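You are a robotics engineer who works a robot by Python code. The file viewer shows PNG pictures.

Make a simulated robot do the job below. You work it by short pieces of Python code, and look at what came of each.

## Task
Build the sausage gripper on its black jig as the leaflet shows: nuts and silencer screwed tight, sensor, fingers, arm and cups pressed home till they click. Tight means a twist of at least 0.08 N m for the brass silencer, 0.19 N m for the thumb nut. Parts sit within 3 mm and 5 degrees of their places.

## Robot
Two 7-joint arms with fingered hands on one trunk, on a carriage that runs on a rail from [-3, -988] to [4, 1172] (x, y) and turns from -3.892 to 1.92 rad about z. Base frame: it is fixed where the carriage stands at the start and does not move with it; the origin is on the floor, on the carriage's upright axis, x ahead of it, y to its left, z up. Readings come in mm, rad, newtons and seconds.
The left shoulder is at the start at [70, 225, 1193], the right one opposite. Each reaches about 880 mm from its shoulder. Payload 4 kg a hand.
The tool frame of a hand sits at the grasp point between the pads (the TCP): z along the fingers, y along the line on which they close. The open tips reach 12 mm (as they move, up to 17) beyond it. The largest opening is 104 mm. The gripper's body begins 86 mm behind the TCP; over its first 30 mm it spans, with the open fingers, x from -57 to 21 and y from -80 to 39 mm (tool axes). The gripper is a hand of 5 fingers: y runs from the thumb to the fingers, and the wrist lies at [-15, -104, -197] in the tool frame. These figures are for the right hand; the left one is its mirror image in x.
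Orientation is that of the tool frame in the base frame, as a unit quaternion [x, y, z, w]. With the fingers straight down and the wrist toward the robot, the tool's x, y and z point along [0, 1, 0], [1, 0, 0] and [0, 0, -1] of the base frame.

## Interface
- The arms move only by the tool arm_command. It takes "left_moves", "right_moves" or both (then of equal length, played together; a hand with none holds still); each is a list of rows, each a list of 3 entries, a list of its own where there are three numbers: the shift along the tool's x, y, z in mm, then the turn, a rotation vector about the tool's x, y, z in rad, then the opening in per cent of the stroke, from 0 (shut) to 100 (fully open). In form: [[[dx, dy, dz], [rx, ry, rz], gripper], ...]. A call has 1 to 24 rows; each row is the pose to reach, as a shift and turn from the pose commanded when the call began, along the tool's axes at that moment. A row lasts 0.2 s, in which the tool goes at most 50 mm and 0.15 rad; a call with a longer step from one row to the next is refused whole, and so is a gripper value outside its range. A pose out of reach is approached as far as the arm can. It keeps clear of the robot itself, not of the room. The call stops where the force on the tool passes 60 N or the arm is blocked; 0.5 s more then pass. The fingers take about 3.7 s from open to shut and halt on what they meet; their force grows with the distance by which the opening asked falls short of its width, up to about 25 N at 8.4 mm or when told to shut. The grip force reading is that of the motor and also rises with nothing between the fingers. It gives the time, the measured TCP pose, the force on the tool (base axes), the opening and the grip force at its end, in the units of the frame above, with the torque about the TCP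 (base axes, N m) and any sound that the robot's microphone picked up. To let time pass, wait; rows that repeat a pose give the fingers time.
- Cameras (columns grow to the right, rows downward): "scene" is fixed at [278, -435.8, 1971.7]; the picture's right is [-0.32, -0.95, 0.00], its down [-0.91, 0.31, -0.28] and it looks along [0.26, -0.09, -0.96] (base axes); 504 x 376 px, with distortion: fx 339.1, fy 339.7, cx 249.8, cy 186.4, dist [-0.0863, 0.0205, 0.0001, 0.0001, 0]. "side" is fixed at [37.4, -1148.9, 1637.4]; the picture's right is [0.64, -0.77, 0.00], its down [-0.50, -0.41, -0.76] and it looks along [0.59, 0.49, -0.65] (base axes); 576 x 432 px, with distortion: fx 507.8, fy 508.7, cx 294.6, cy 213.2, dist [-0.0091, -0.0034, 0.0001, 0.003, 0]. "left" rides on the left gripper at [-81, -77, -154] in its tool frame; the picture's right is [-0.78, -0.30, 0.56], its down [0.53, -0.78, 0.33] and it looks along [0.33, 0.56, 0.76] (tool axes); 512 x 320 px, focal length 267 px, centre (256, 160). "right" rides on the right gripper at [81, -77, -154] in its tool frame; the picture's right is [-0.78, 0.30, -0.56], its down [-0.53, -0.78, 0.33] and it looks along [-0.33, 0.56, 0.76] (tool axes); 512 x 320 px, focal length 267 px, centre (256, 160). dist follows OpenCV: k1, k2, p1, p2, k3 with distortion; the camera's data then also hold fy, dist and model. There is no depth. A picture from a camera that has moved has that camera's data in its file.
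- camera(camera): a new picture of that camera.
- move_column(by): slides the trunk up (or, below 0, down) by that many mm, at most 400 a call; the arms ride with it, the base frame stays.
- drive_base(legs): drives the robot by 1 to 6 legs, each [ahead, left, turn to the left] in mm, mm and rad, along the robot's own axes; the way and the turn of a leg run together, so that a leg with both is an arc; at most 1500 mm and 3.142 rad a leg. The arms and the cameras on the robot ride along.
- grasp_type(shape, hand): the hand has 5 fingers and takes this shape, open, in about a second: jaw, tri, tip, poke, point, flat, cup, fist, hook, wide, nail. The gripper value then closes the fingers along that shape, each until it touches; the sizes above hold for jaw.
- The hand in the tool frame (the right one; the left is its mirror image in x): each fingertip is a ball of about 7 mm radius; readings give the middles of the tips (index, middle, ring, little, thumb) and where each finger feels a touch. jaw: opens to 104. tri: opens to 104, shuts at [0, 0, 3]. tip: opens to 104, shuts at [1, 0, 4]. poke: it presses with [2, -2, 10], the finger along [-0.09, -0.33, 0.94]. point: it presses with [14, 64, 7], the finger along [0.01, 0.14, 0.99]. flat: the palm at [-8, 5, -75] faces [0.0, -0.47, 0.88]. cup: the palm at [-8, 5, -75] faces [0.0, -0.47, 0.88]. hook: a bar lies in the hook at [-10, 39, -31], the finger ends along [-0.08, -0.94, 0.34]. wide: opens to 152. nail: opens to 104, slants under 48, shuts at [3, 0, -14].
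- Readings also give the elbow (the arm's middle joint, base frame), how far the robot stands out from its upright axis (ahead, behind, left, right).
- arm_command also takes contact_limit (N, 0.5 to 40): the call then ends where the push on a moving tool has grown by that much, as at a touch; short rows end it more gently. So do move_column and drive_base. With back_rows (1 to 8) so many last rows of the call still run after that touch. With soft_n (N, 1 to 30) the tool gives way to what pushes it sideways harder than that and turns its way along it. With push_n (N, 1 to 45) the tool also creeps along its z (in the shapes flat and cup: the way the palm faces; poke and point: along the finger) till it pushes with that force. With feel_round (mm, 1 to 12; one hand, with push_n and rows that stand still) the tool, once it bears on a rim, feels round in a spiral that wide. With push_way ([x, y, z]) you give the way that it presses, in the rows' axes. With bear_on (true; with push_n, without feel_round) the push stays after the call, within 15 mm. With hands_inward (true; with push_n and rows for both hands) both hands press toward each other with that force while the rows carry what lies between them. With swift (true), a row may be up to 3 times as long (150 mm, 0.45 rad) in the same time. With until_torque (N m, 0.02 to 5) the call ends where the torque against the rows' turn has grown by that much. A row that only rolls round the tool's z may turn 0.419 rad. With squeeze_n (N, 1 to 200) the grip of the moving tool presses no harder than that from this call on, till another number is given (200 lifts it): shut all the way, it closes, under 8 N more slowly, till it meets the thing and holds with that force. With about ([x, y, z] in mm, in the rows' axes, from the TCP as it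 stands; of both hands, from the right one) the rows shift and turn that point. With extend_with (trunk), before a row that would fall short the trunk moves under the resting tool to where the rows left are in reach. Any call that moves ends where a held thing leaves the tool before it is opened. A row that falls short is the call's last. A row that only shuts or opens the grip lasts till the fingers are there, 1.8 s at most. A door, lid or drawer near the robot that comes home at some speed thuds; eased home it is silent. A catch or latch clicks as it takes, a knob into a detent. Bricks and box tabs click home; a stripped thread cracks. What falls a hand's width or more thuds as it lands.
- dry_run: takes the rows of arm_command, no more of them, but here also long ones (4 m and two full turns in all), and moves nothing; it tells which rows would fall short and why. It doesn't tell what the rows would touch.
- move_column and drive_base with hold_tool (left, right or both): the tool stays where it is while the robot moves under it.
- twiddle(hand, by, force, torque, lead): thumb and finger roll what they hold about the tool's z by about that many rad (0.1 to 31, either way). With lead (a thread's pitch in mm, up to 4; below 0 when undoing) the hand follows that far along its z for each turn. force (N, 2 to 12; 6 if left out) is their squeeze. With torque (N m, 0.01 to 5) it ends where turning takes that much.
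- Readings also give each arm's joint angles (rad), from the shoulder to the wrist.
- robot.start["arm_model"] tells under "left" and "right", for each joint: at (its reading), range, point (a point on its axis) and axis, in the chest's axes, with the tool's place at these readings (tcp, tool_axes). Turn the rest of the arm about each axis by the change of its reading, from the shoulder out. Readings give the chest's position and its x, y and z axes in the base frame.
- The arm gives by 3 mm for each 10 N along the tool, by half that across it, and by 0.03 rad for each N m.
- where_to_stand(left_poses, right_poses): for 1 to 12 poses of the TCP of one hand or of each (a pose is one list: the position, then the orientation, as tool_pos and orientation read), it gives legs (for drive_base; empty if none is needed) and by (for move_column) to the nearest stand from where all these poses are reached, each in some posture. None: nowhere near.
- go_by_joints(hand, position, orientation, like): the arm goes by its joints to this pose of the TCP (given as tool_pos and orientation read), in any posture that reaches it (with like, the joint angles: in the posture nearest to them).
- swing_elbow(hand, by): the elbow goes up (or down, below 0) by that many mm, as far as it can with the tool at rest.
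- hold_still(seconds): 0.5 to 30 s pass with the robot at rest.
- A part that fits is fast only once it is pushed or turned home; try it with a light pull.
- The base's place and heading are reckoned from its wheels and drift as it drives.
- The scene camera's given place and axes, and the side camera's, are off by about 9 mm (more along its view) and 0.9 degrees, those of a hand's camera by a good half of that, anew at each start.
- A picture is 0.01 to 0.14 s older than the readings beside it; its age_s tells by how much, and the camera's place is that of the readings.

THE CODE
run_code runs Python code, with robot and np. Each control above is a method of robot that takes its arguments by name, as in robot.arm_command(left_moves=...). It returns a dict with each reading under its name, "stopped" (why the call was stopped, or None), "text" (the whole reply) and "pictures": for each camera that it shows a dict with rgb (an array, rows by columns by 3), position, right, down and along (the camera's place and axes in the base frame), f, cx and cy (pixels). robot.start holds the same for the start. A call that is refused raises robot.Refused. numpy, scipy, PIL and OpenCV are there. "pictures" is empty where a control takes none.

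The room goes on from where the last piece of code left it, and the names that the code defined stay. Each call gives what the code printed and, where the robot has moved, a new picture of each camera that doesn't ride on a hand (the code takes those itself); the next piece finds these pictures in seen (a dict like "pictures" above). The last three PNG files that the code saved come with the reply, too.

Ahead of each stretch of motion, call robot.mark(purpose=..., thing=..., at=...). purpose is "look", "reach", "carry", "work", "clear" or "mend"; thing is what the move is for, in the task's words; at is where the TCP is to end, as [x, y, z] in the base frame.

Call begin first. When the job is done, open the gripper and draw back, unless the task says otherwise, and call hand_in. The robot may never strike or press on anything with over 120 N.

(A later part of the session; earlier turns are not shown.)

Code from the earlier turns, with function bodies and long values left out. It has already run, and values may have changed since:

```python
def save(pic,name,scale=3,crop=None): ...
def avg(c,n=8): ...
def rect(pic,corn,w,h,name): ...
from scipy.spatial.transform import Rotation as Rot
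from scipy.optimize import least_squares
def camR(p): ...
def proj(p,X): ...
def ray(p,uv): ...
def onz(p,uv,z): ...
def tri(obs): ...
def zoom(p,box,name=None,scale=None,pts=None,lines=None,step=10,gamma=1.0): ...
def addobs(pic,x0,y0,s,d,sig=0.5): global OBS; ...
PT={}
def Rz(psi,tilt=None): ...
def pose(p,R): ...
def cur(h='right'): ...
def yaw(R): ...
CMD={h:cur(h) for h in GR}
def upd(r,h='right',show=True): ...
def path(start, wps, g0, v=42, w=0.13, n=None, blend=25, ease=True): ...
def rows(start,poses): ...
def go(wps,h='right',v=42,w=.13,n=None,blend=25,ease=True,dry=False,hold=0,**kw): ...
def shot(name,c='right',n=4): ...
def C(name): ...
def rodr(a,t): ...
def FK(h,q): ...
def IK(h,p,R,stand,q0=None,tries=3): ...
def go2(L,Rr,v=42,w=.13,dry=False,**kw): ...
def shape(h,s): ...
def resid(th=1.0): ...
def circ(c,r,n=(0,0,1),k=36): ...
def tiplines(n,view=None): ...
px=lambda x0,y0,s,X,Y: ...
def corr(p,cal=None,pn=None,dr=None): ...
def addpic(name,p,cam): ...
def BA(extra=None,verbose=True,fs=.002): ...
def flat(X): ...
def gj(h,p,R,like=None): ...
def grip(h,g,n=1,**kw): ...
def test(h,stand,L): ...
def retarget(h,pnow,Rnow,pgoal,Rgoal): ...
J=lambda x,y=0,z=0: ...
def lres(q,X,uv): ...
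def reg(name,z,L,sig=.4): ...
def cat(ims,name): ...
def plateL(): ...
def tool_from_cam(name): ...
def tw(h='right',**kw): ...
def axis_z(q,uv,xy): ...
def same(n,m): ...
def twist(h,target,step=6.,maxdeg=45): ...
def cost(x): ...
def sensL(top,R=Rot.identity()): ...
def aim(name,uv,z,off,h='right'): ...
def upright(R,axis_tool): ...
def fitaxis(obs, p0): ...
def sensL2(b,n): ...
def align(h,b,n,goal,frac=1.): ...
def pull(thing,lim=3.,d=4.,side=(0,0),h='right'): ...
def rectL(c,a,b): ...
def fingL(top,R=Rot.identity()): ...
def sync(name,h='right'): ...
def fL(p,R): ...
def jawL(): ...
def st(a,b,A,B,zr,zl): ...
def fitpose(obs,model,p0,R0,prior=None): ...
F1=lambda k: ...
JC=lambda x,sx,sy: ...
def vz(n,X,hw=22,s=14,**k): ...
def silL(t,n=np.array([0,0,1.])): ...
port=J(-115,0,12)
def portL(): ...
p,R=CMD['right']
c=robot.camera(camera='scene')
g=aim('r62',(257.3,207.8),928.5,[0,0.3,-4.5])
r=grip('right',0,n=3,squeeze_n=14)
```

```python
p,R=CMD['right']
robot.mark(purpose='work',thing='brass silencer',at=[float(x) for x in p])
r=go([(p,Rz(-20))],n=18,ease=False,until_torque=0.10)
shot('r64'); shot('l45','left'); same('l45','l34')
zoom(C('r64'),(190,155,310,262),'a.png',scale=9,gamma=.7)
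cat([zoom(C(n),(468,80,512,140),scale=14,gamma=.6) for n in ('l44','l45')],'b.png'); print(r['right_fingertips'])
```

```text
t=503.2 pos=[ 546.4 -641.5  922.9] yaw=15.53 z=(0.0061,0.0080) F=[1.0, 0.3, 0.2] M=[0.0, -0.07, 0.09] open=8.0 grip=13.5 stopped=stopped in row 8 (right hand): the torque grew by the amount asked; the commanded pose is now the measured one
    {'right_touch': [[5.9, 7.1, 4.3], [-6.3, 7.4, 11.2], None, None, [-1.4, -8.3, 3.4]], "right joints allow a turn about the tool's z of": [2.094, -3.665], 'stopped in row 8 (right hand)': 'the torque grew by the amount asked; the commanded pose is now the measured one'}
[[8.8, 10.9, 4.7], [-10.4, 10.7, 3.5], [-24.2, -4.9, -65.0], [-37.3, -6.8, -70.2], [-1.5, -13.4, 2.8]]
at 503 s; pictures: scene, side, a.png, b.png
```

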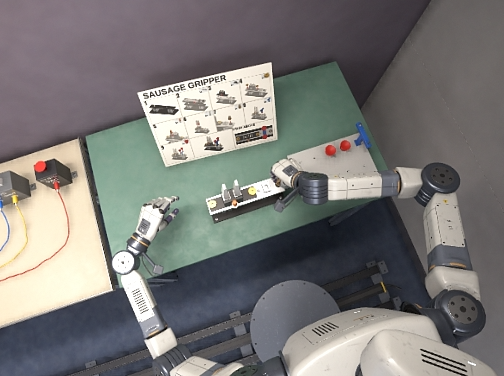

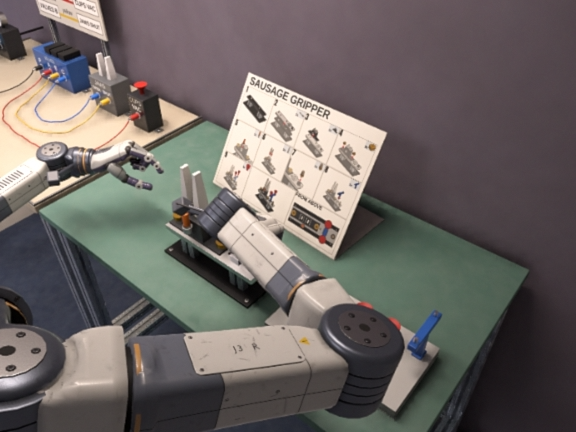

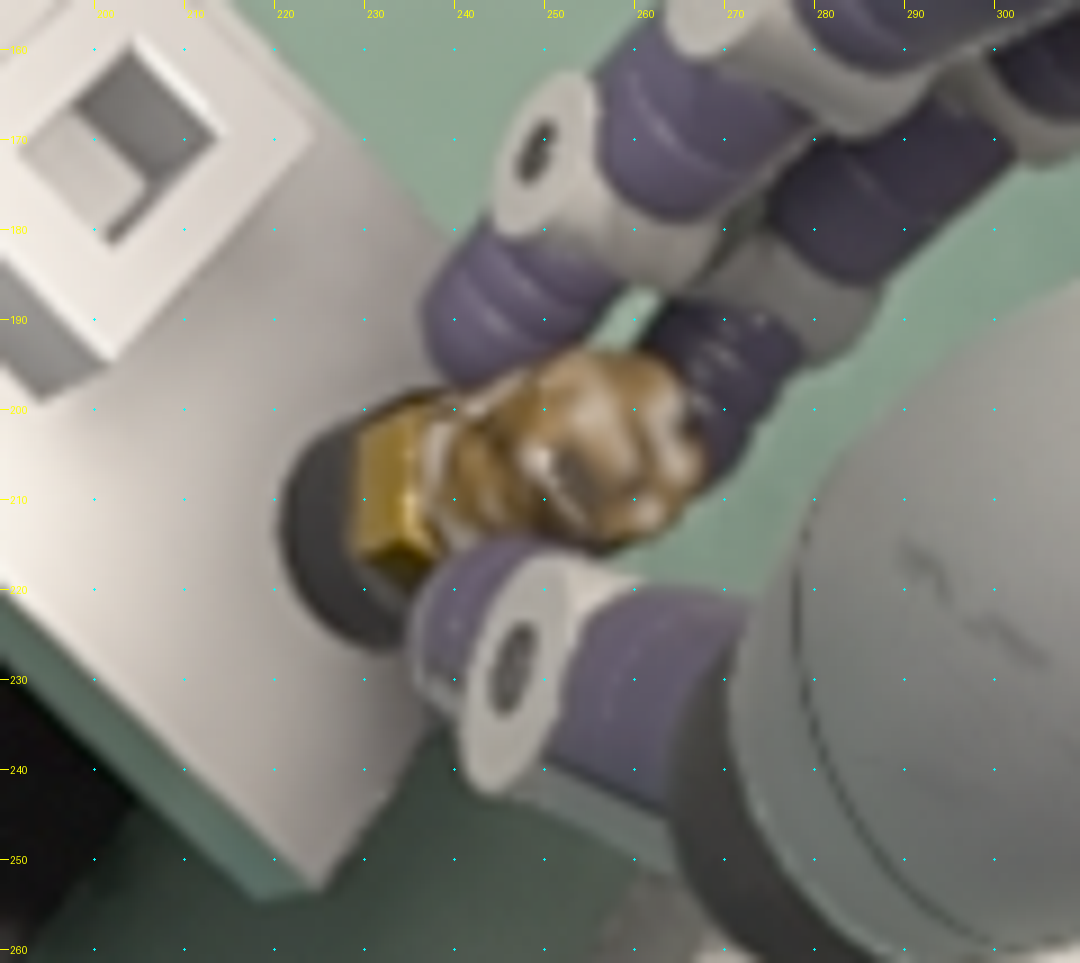

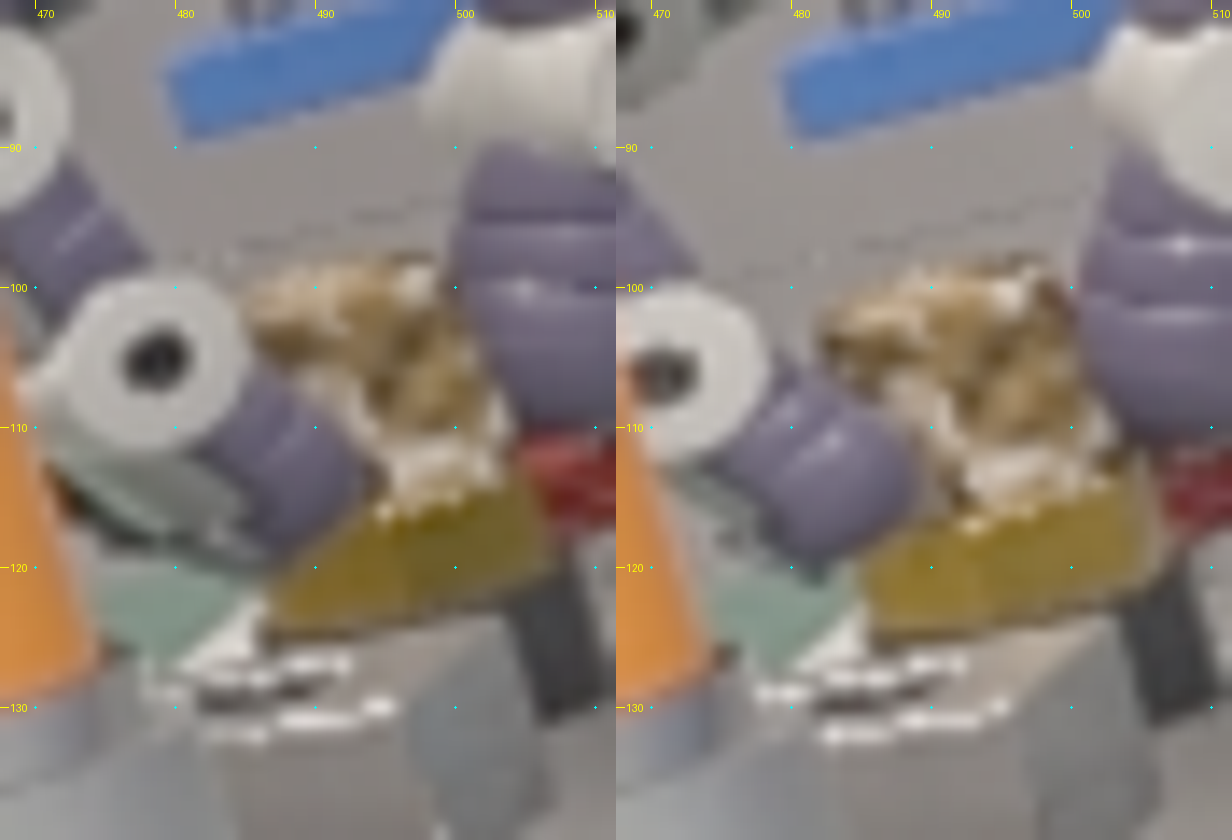

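```python
p2=CMD['right'][0]; pp=(p+p2)/2
r=go([(pp,Rz(9))],n=2,ease=False); print(r['right_fingertips'])
shot('r65'); shot('l46','left'); same('l46','l34')
zoom(C('r65'),(190,155,310,262),'a.png',scale=9,gamma=.7)
cat([zoom(C(n),(468,80,512,140),scale=14,gamma=.6) for n in ('l45','l46')],'b.png')
```

```text
t=504.0 pos=[ 546.5 -641.8  922.9] yaw=9.24 z=(0.0041,0.0018) F=[-0.6, 0.1, 0.1] M=[0.0, -0.07, 0.16] open=7.9 grip=14.1 stopped=None
    {'right_touch': [[5.3, 7.3, 3.8], [-5.8, 8.5, 11.3], None, None, [-1.3, -8.2, 3.4]], "right joints allow a turn about the tool's z of": [2.094, -3.665]}
[[8.8, 10.9, 4.7], [-9.5, 9.8, 3.6], [-24.2, -4.9, -65.0], [-37.3, -6.8, -70.2], [-1.5, -13.4, 2.8]]
at 504 s; pictures: scene, side, a.png, b.png
```

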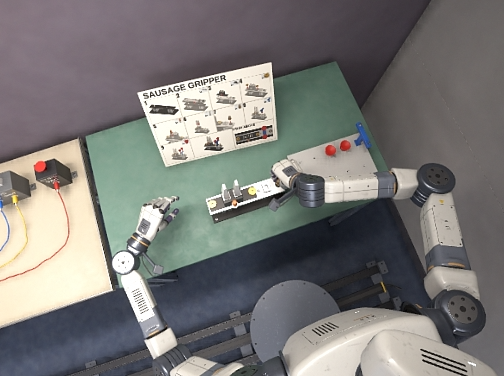

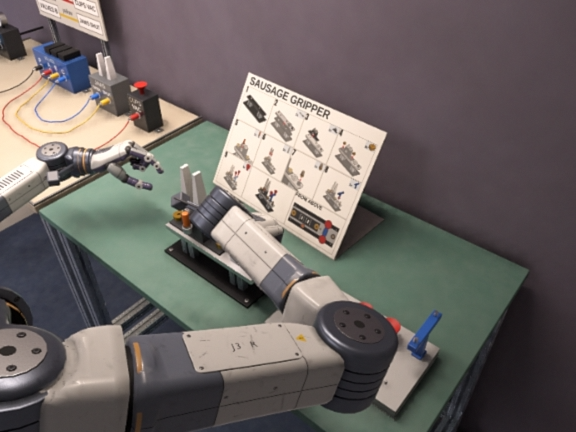

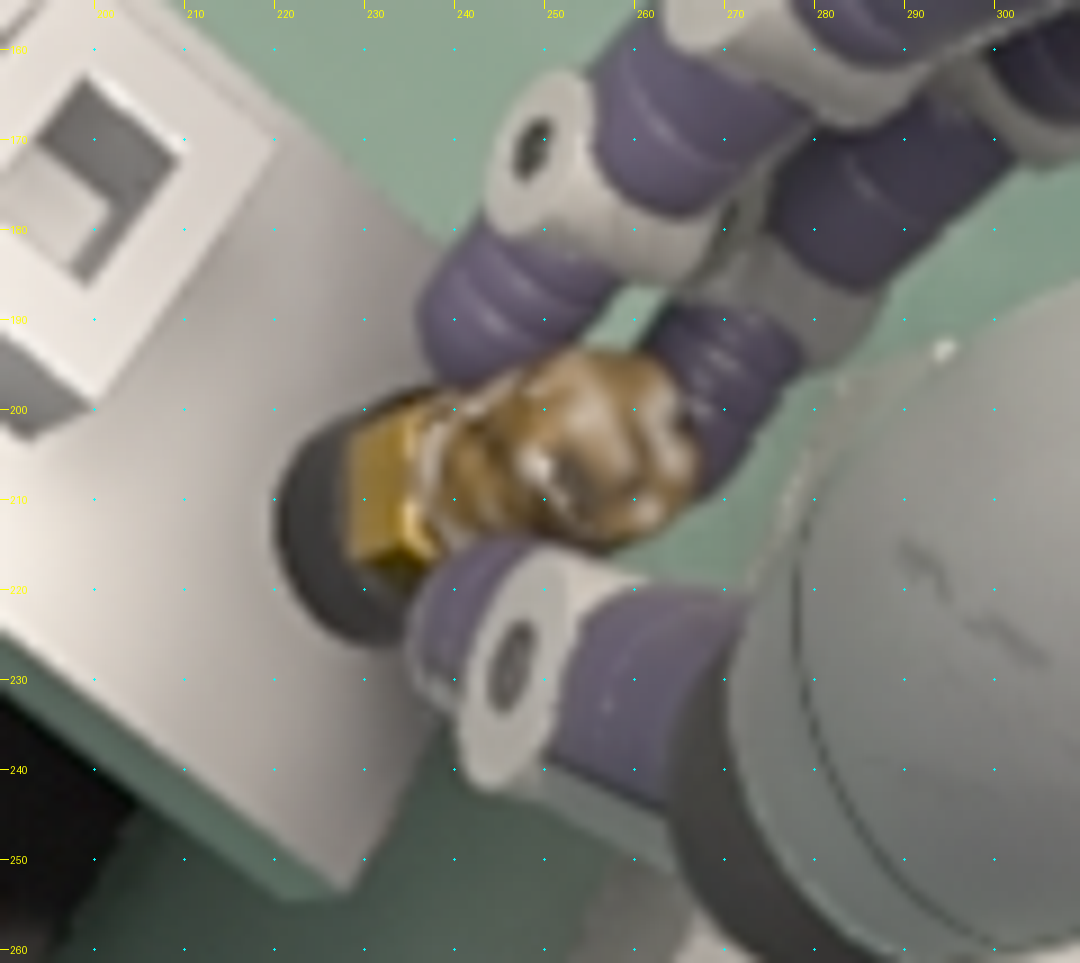

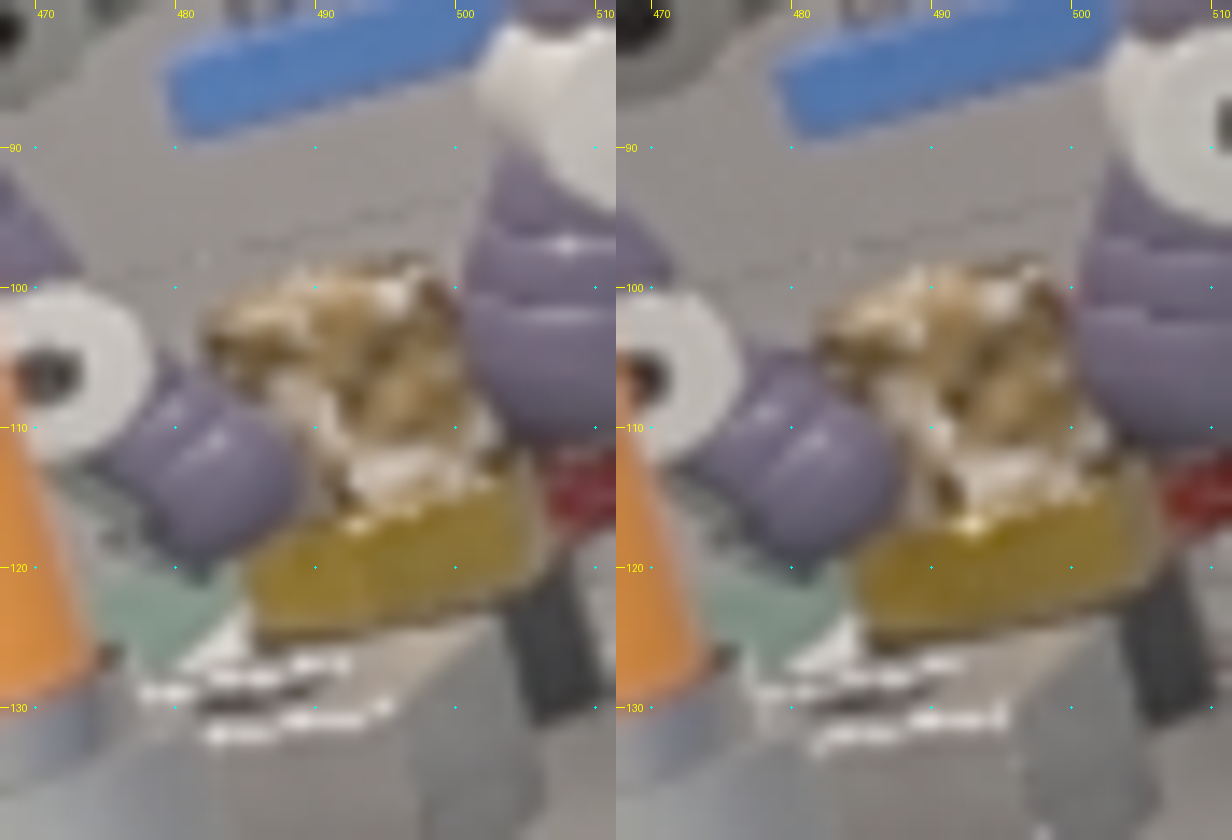

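```python
p,R=CMD['right']
robot.mark(purpose='clear',thing='brass silencer',at=[float(p[0]),float(p[1]),float(p[2]+60)])
grip('right',36)
shot('r66'); shot('l47','left'); same('l47','l34')
cat([zoom(C(n),(468,80,512,140),scale=14,gamma=.6) for n in ('l46','l47')],'b.png')
am=(PT['armF']+PT['armN'])/2
for ps in (90,-90):
    print(ps); go([(p+[0,0,60],R),(np.array([am[0],am[1],1000.]),Rz(ps)),(np.array([am[0],am[1],917.]),Rz(ps)),(np.array([am[0],am[1],1020.]),Rz(ps)),(np.array([546,-597,1020.]),Rz(ps)),(np.array([546,-597,980.]),Rz(ps))],dry=True)
cat([vz('s17',am-[0,0,40],hw=35,s=10,gamma=.8),zoom(C('r54'),(60,180,200,320),scale=5,gamma=.8)],'a.png')
```

```text
t=505.6 pos=[ 545.4 -640.2  921.5] yaw=9.08 z=(0.0013,0.0015) F=[-0.8, 0.2, -0.2] M=[-0.01, 0.0, 0.01] open=38.8 grip=0.1 stopped=None
    {'left_mean force': [0.06, -0.1, 0.26], 'right_mean force': [-0.16, -0.38, 0.06], "right joints allow a turn about the tool's z of": [2.094, -3.665]}
[[9.4, 25.9, 3.3], [-8.8, 24.7, 4.1], [-24.8, -7.2, -57.3], [-35.9, -8.2, -61.3], [-0.3, -26.5, 3.2]]
90
29 rows: every row is in reach
right fingertips at the last pose, as now bent (base frame): [[537.0, -570.0, 976.0], [555.0, -570.0, 976.0], [571.0, -603.0, 1037.0], [582.0, -604.0, 1042.0], [546.0, -623.0, 977.0]]
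-90
31 rows: every row is in reach
right fingertips at the last pose, as now bent (base frame): [[555.0, -622.0, 976.0], [537.0, -622.0, 976.0], [521.0, -589.0, 1037.0], [510.0, -588.0, 1042.0], [546.0, -569.0, 977.0]]
at 506 s; pictures: scene, side, b.png, a.png
```

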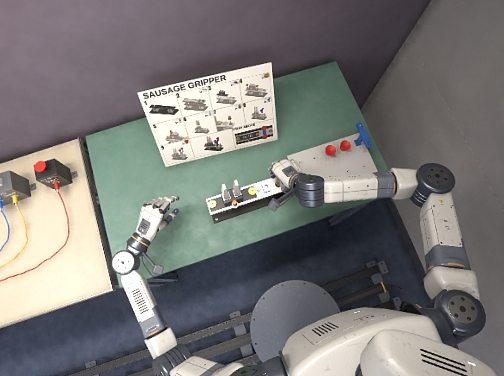

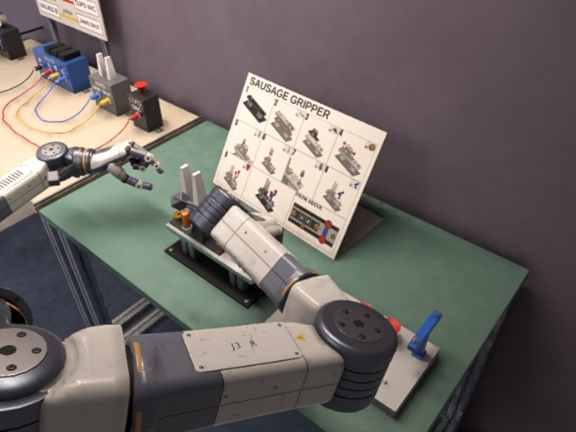

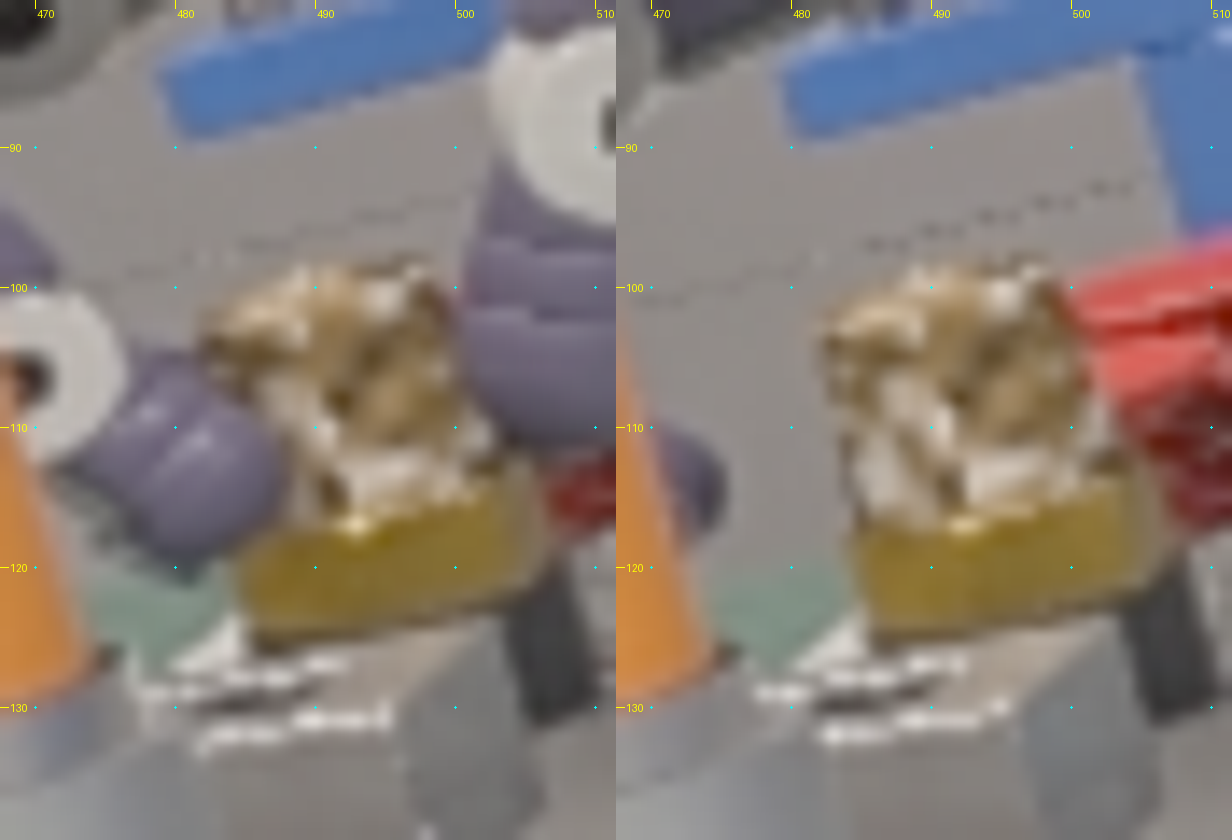

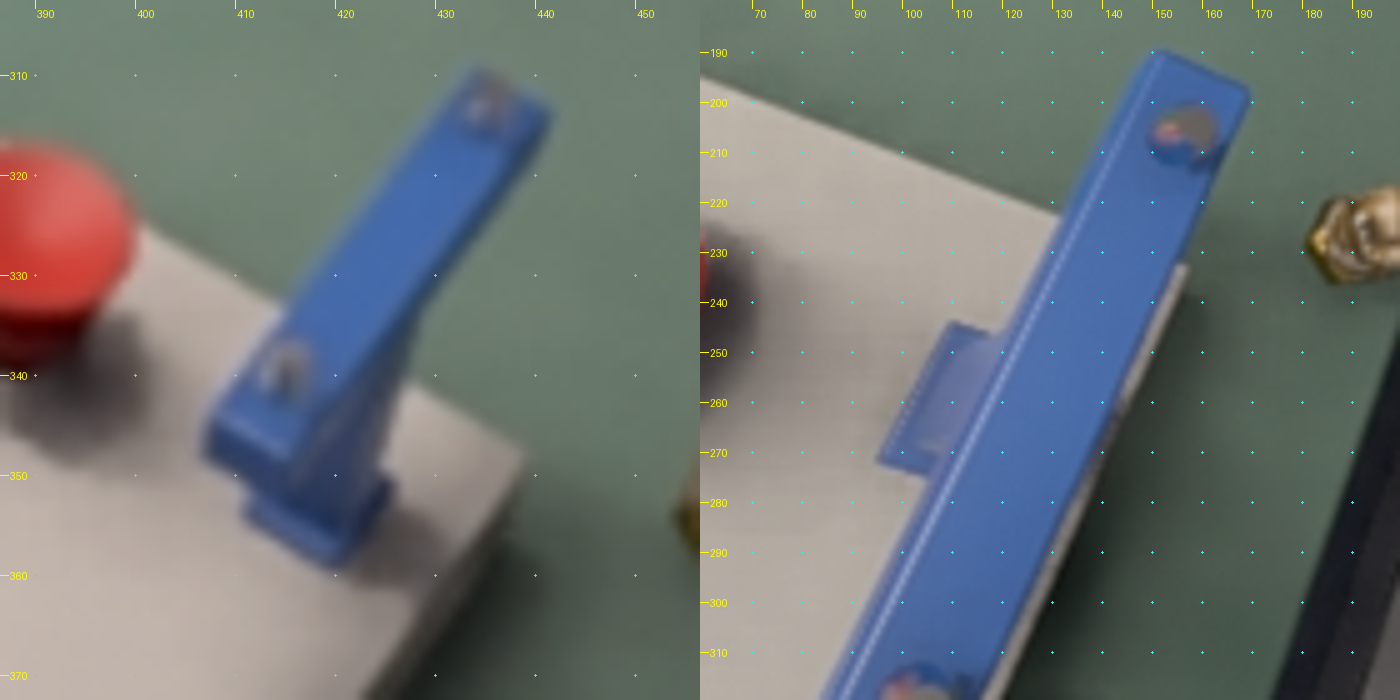

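```python
robot.mark(purpose='reach',thing='blue arm',at=[float(am[0]),float(am[1]),918.])
r=go([(p+[0,0,45],R),(np.array([575,-790,1010.]),Rz(45)),(np.array([am[0],am[1],985.]),Rz(89.5)),(np.array([am[0],am[1],955.]),Rz(89.5))])
shot('r67'); shot('l48','left'); same('l48','l34'); shot('s20','side')
def boxL(c,R,hx,hy,z0,z1):
    P=lambda i,j,z:np.array(c)+R.apply([i*hx,j*hy,z]); q=((1,1),(1,-1),(-1,-1),(-1,1),(1,1))
    return [np.array([P(i,j,z) for i,j in q]) for z in (z0,z1)]+[np.array([P(i,j,z0),P(i,j,z1)]) for i,j in q[:4]]
a0=np.array([am[0],am[1],843.5]); Ra=Rot.from_euler('z',-0.5,degrees=True)
def armL(c,R): return boxL(c,R,45,7.5,67,77.5)+boxL(c,R,15,11,0,4)+[circ(c+R.apply([s*36,0,85]),3.5) for s in(1,-1)]
zoom(C('r67'),(140,150,320,290),'a.png',scale=7,gamma=.8,lines=armL(a0,Ra))
zoom(C('r67'),(140,150,320,290),'b.png',scale=7,gamma=.7)
cat([vz('s17',am-[0,0,40],hw=35,s=10,gamma=.8,lines=armL(a0,Ra)),zoom(C('r55'),(60,150,230,320),scale=4,gamma=.8,lines=armL(a0,Ra))],'c.png')
```

```text
t=509.0 pos=[ 610.4 -979.9  953.6] yaw=89.66 z=(-0.0020,0.0020) F=[0.2, 0.8, 0.3] M=[-0.03, 0.02, -0.02] open=38.8 grip=0.0 stopped=None
    {"right joints allow a turn about the tool's z of": [4.363, -0.524]}
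at 509 s; pictures: scene, side, a.png, b.png, c.png
```

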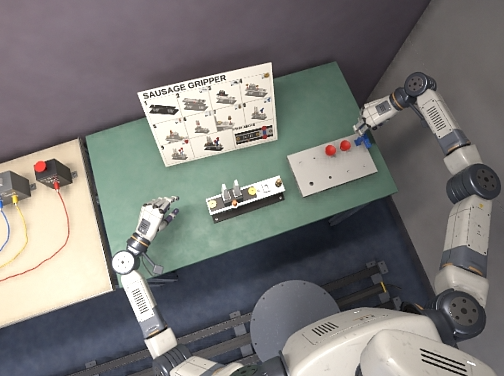

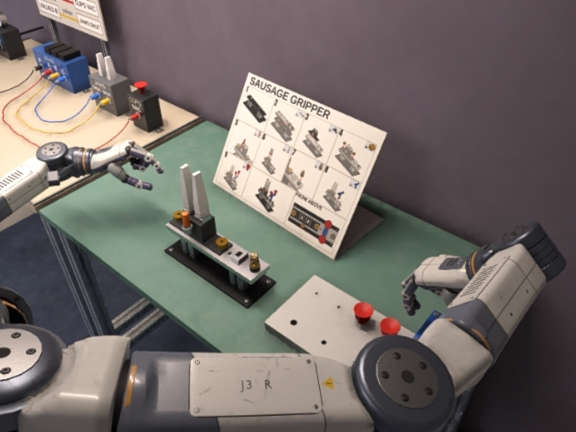

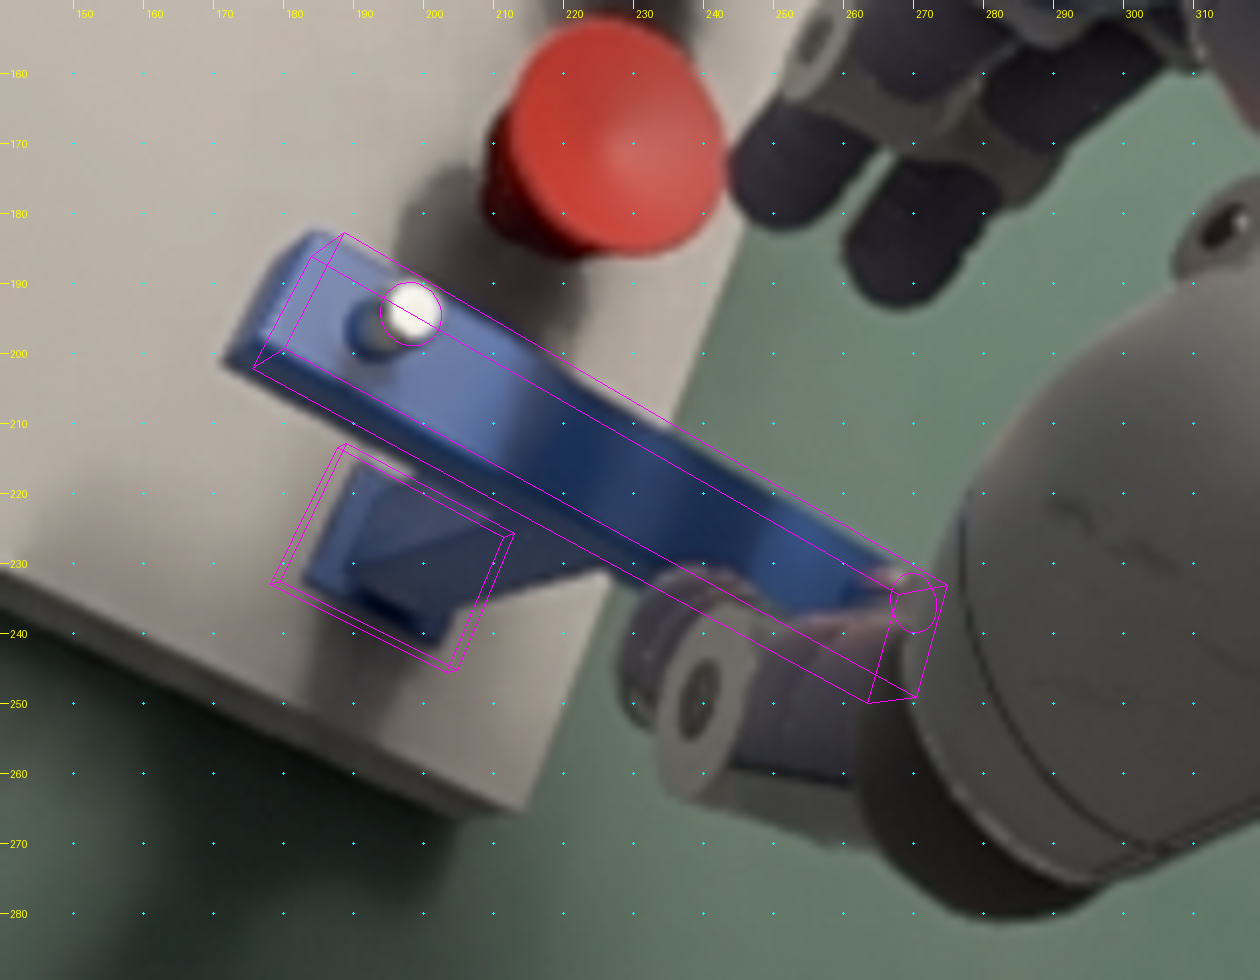

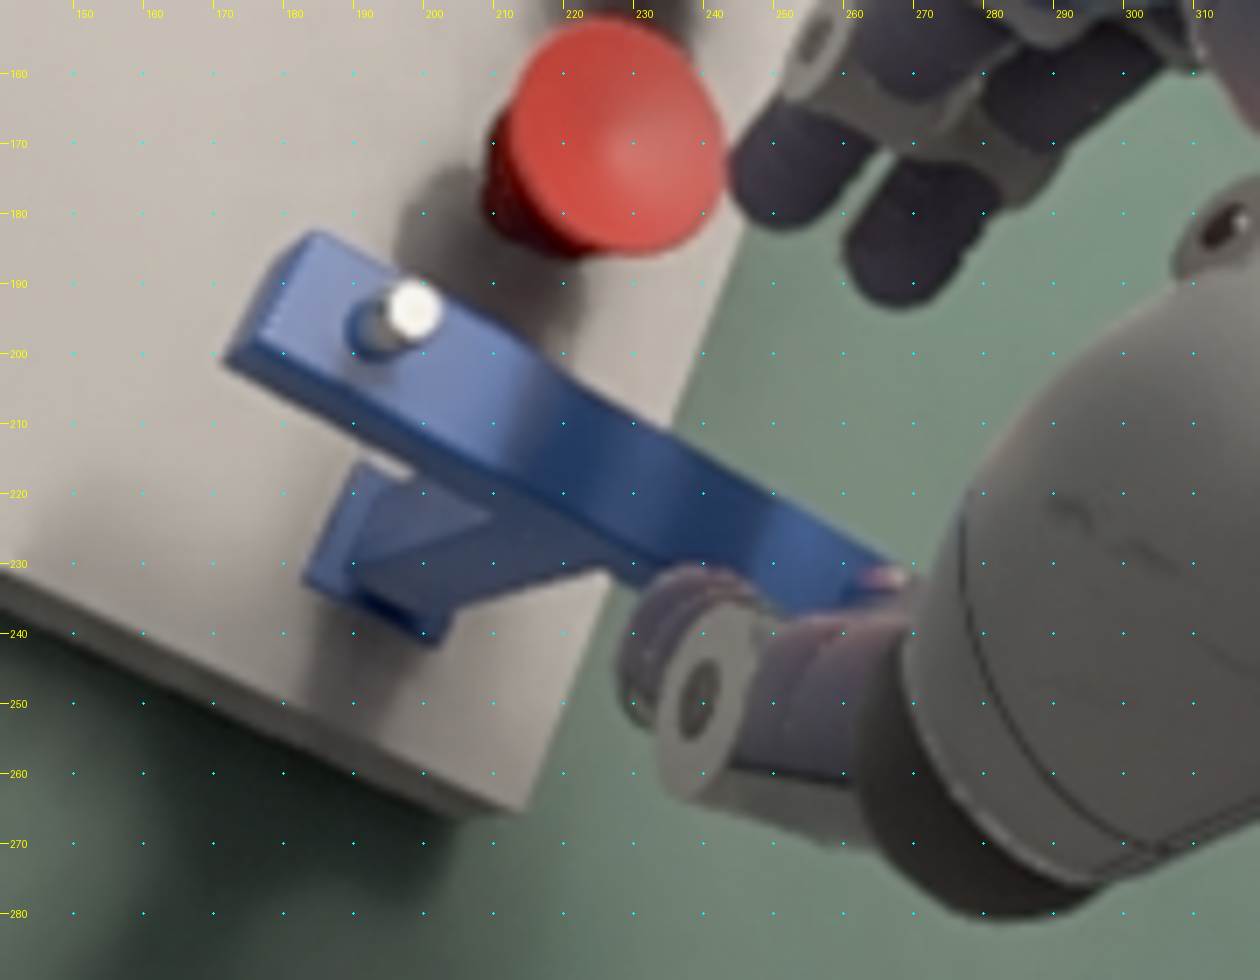

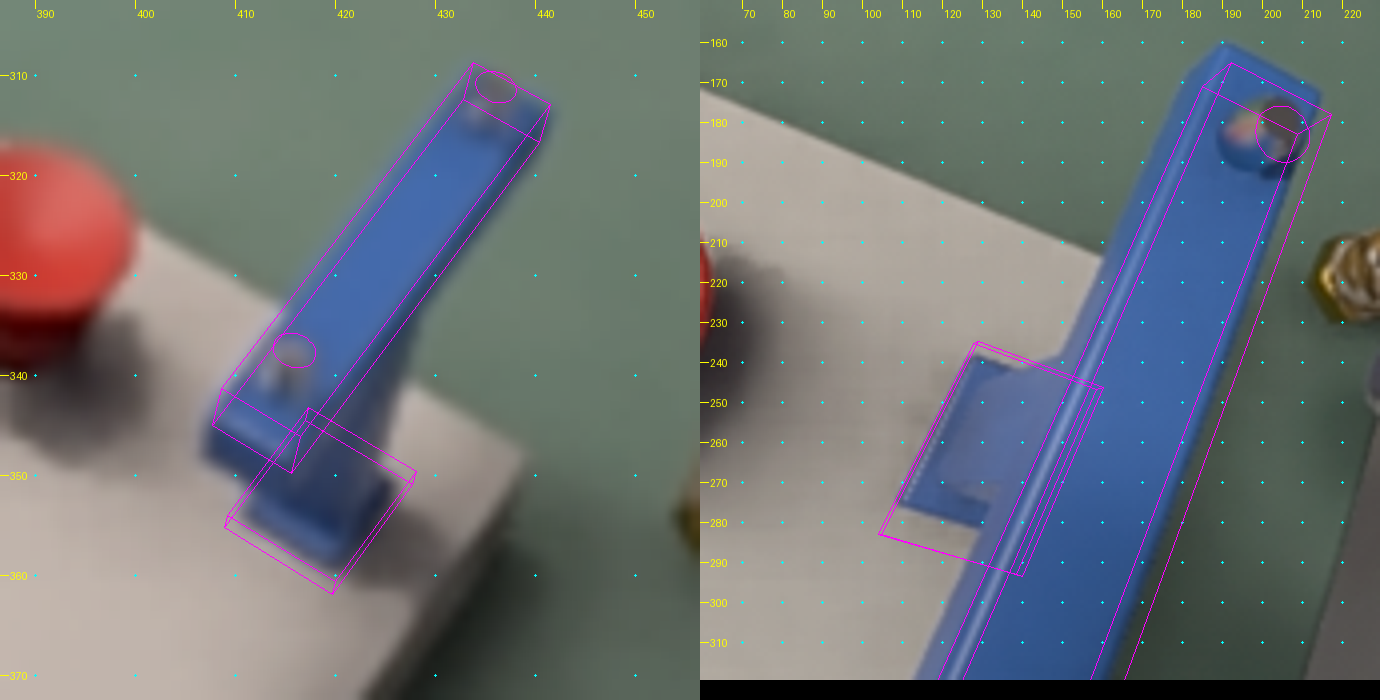

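```python
def armP(d):
    L,w,z0,z1,hx,hy,c0,c1,pg,pz,qx,qy=d
    return dict(tNp=(-L,w,z1),tNm=(-L,-w,z1),bNm=(-L,-w,z0),bNp=(-L,w,z0),tFp=(L,w,z1),tFm=(L,-w,z1),bFp=(L,w,z0),pN=(-pg,0,pz),pF=(pg,0,pz),cNm=(-hx,-hy,c0),cFm=(hx,-hy,c0),cNp=(-hx,hy,c0),cFp=(hx,hy,c0),CNp=(-hx,hy,c1),qNm=(-qx,-qy,c1),qFm=(qx,-qy,c1),eTp=[(-L,w,z1),(L,w,z1)],eBm=[(-L,-w,z0),(L,-w,z0)],eqF=[(qx,-qy,c1),(qx,-qy,z0)],eqN=[(-qx,-qy,c1),(-qx,-qy,z0)])
O=[('r67',(140,150,7),dict(tNp=(319,229),tNm=(254,337),bNm=(219,364),pN=(413,308),cNm=(302,581),cFm=(436,649),CNp=(363,460),qNm=(352,570),qFm=(432,614),eTp=(780,497),eBm=(640,589),eqF=(590,571),eqN=(480,521))),
('r55',(60,150,4),dict(tFp=(526,42),tFm=(624,94),pF=(582,124),cFp=(272,352),cNp=(196,505))),
('r54',(60,180,5),dict(tFp=(461,48),tFm=(552,89),cFp=(251,321),cNp=(176,463),pF=(494,128))),
('s17',(387,303,10),dict(pN=(291,357),pF=(493,97),tFm=(555,108),tFp=(473,64),bNp=(200,455)))]
d0=np.array([47,7.5,65,75,12,9,1,4,36,84,8,6.])
def f(x):
    c=np.array([x[0],x[1],843.5]); R=Rot.from_euler('z',x[2],degrees=True); P=armP(x[3:15]); res=[]
    for i,(n,z,ob) in enumerate(O):
        q=dict(C(n)); q['position']=q['position']+x[15+3*i:18+3*i]
        for k,v in ob.items(): res.append(lres(q,c+R.apply(P[k]),px(*z,*v))/.5)
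    return np.concatenate(res+[x[15:]/1.0,(x[3:15]-d0)/5])
s=least_squares(f,np.r_[am[:2],-.5,d0,np.zeros(12)]); print(s.x[:3],s.x[3:15],s.x[15:]); print(s.fun[:-24]*.5)
AD=s.x[3:15]; a0=np.array([s.x[0],s.x[1],843.5]); Ra=Rot.from_euler('z',s.x[2],degrees=True); sa=s.x
def armL(c,R):
    L,w,z0,z1,hx,hy,c0,c1,pg,pz,qx,qy=AD
    return boxL(c,R,L,w,z0,z1)+boxL(c,R,hx,hy,c0,c1)+boxL(c,R,qx,qy,c1,z0)[2:]+[circ(c+R.apply([s*pg,0,pz]),3.3) for s in(1,-1)]
zoom(C('r67'),(140,150,320,290),'a.png',scale=7,gamma=.8,lines=armL(a0-sa[15:18],Ra))
```

```text
[ 610.72 -979.5    -0.6 ] [47.9   7.51 61.53 73.53 12.02  9.67  0.52  4.03 36.1  84.23  7.23  5.84] [ 0.1  -0.23  0.19 -0.71 -0.25 -0.1   0.11  0.2  -0.38  0.51  0.28  0.51]
[-0.37 -0.49  0.21  0.31  0.23 -0.29  0.18  0.47 -0.43  0.01  0.4   0.44  0.33 -0.33 -0.6  -0.24 -0.05 -0.35  0.06 -0.18  0.11 -0.44  0.3  -0.01  0.01 -0.09
 -0.62 -0.36  0.22  0.58  0.21  0.14 -0.09  0.13  0.16  0.38  0.03 -0.13 -0.06 -0.25 -0.09 -0.17  0.06 -0.29  0.14 -0.65 -0.2   0.17  0.35  0.33 -0.29  0.12]
at 509 s; pictures: a.png
```

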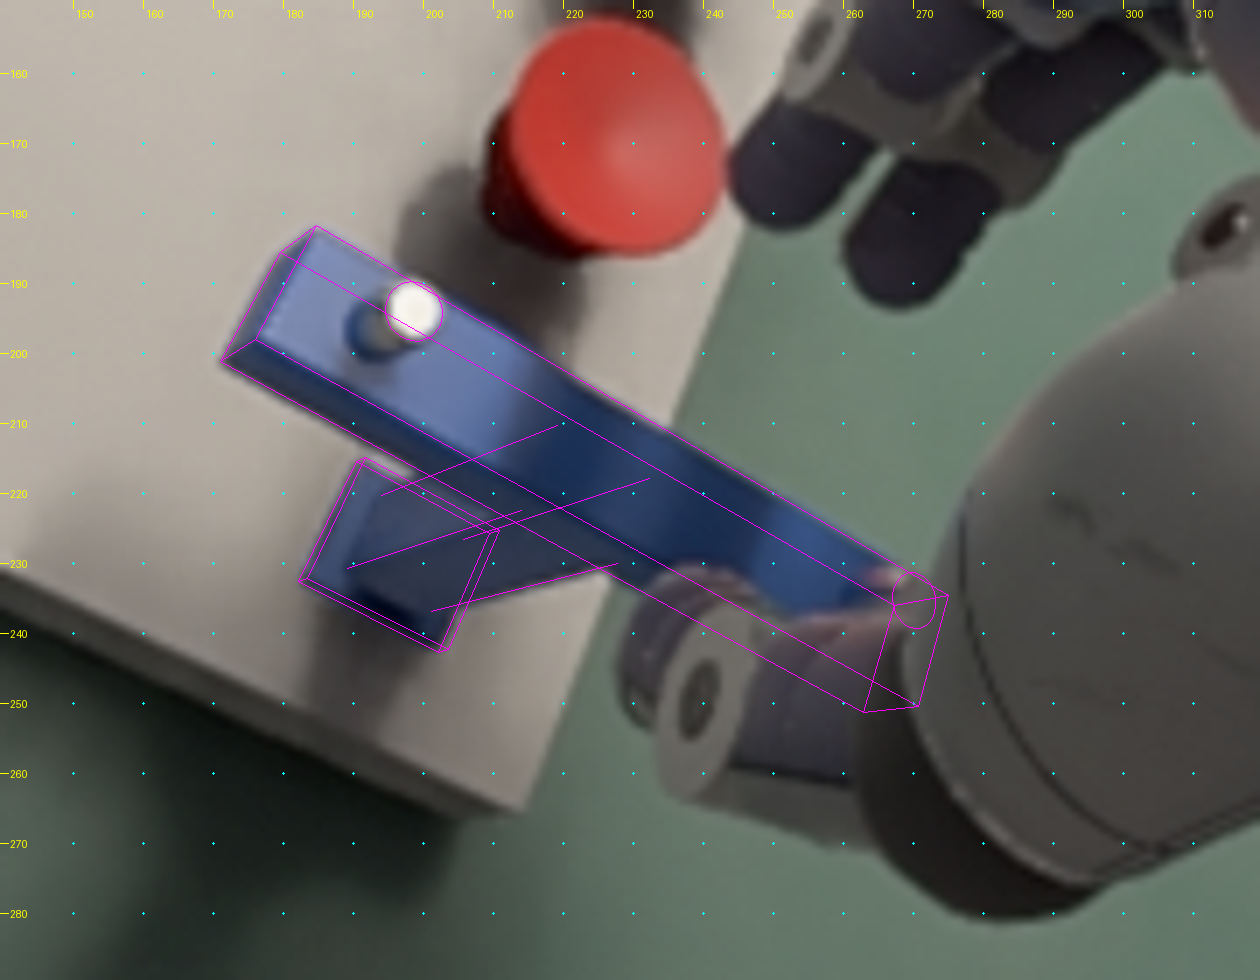

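```python
tl,tR=tool_from_cam('r67'); print(tl,CMD['right'][0])
g=CMD['right'][0]+(a0-sa[15:18]+[0,0.7,71])-tl; g=(g+a0+[0,0.7,71])/2; print(g)
r=go([(g,Rz(89.3),28)],v=14,contact_limit=5)
if not r['stopped']: r=grip('right',0,n=3,squeeze_n=12)
shot('r68'); shot('l49','left'); same('l49','l34')
zoom(C('r68'),(150,140,330,280),'a.png',scale=7,gamma=.7,lines=armL(a0,Ra))
zoom(C('r68'),(150,140,330,280),'b.png',scale=7,gamma=.7)
```

```text
[ 608.81 -977.53  952.8 ] [ 610.1  -980.03  955.  ]
[ 611.32 -979.93  915.5 ]
t=511.0 pos=[ 611.  -979.3  915.7] yaw=89.66 z=(0.0000,0.0000) F=[-0.2, -1.2, -0.7] M=[0.01, 0.01, 0.01] open=29.9 grip=0.0 stopped=None
    {"right joints allow a turn about the tool's z of": [4.363, -0.349]}
t=513.1 pos=[ 610.9 -979.3  915.9] yaw=89.66 z=(0.0000,0.0000) F=[0.5, 0.2, -0.1] M=[0.0, -0.02, -0.02] open=11.5 grip=12.2 stopped=None
    {'left_mean force': [0.1, -0.08, 0.0], 'right_mean force': [-0.22, 0.18, 0.15], 'right_touch': [[8.4, 7.1, 4.0], [-9.9, 6.5, 4.2], None, None, [0.2, -9.0, 3.7]], "right joints allow a turn about the tool's z of": [4.363, -0.349]}
[[8.0, 11.4, 4.2], [-9.3, 10.9, 4.4], [-25.1, -7.2, -62.5], [-36.2, -6.1, -68.6], [0.4, -14.5, 3.3]]
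at 513 s; pictures: scene, side, a.png, b.png
```

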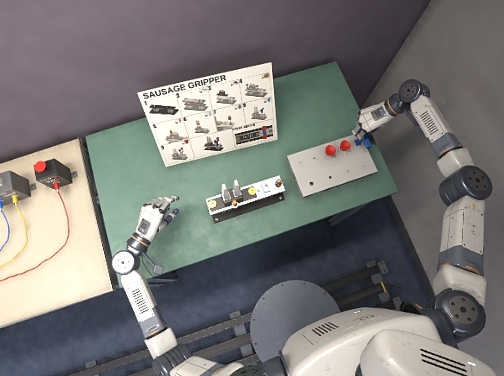

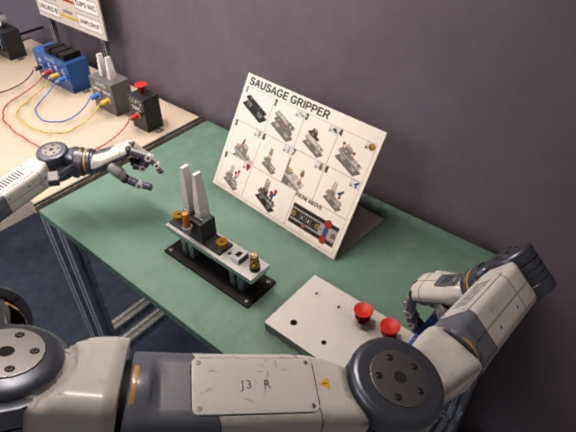

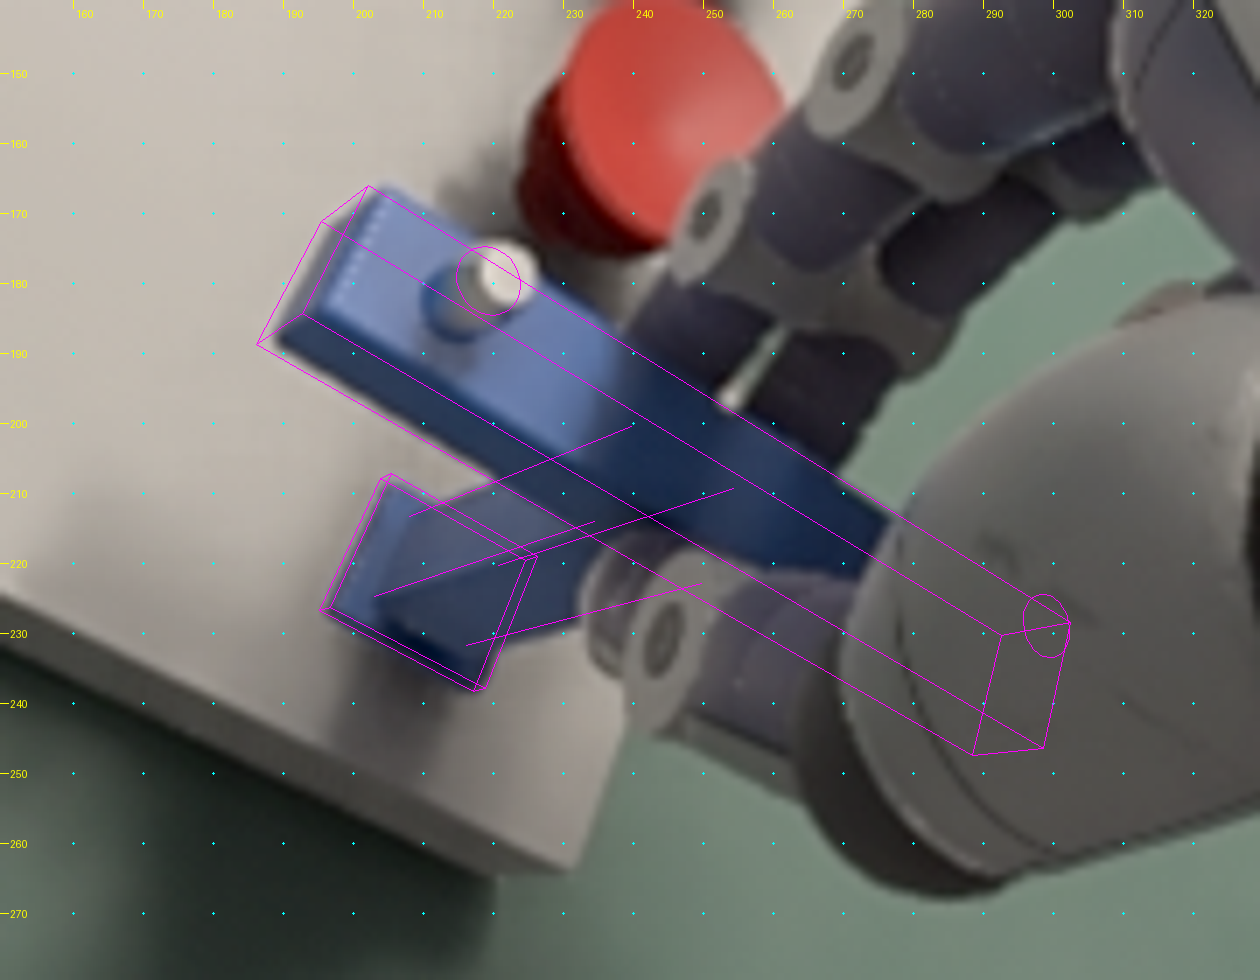

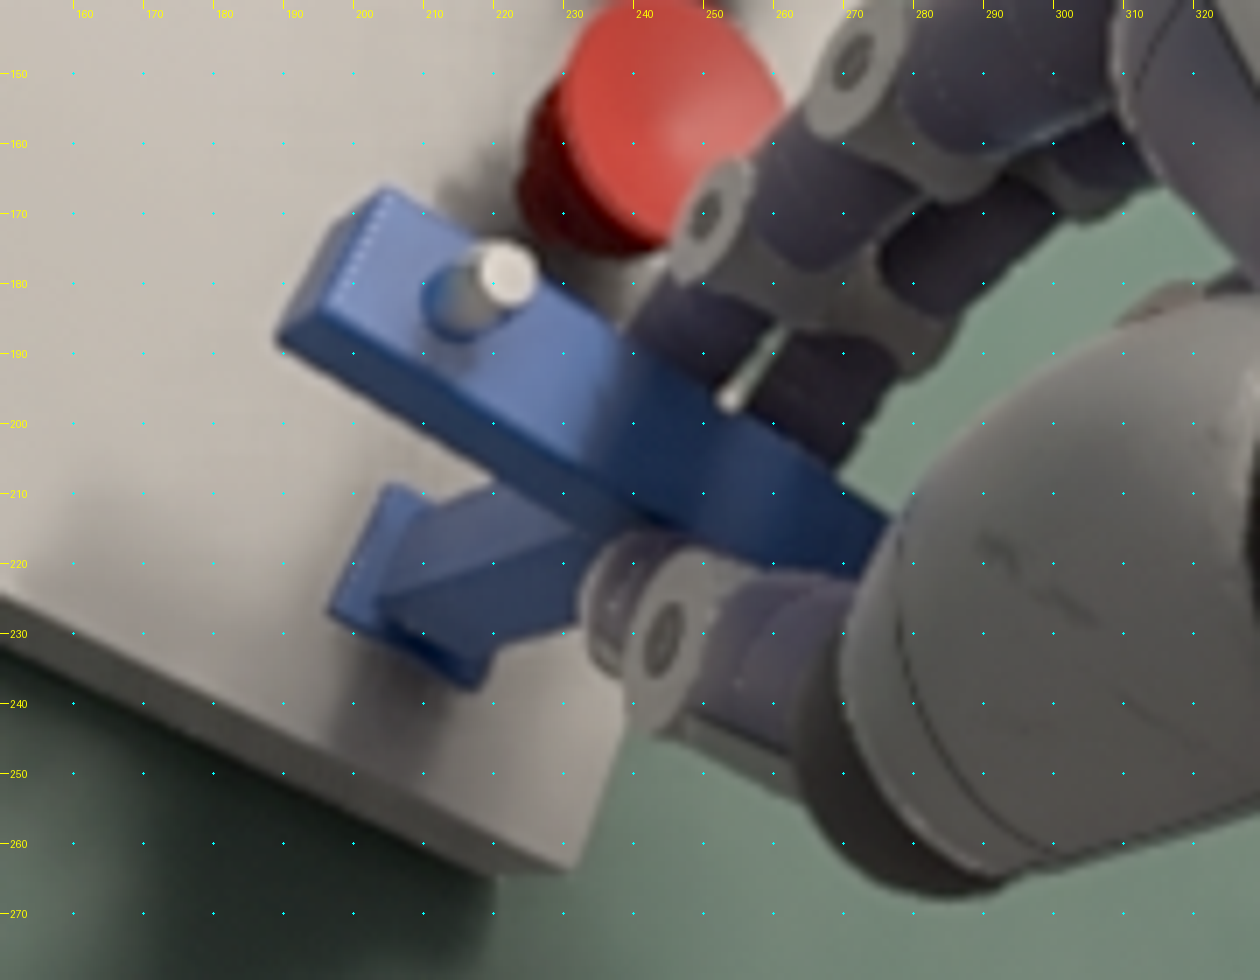

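```python
sock=J(-72,0,15.6); p,R=CMD['right']; offA=p-a0
robot.mark(purpose='carry',thing='blue arm',at=[float(x) for x in sock+offA])
r=go([(p+[0,0,22],R)],v=5,ease=False,contact_limit=7)
if not r['stopped']:
    g=sock+offA
    r=go([(p+[0,0,85],R),(np.array([580,-800,1040.]),R),(g+[0,-8,60],Rz(89.5)),(g+[0,0,27],Rz(89.5))],v=36)
shot('r69'); shot('l50','left'); same('l50','l34'); shot('s21','side')
zoom(C('r69'),(150,140,330,280),'a.png',scale=7,gamma=.7)
zoom(C('l50'),(400,20,512,150),'b.png',scale=8,gamma=.7)
vz('s21',sock+[0,0,40],hw=35,s=14,gamma=.8).save('c.png')
```

```text
t=514.5 pos=[ 612.1 -978.7  936. ] yaw=89.66 z=(0.0000,0.0000) F=[0.7, 0.3, -1.6] M=[0.04, -0.02, 0.0] open=10.9 grip=11.7 stopped=None
    {'right_touch': [[8.5, 7.3, 4.6], [-8.3, 6.3, 4.3], None, None, [0.1, -9.8, 3.2]], "right joints allow a turn about the tool's z of": [4.363, -0.349]}
t=518.0 pos=[ 546.7 -596.5 1006.4] yaw=89.66 z=(-0.0000,-0.0020) F=[0.6, -0.6, -1.4] M=[0.01, -0.02, 0.03] open=11.4 grip=12.5 stopped=None
    {'right_touch': [[7.8, 7.7, 3.9], [-9.9, 5.7, 4.0], None, None, [-0.4, -9.8, 2.5]], "right joints allow a turn about the tool's z of": [3.491, -2.269]}
at 518 s; pictures: scene, side, a.png, b.png, c.png
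```

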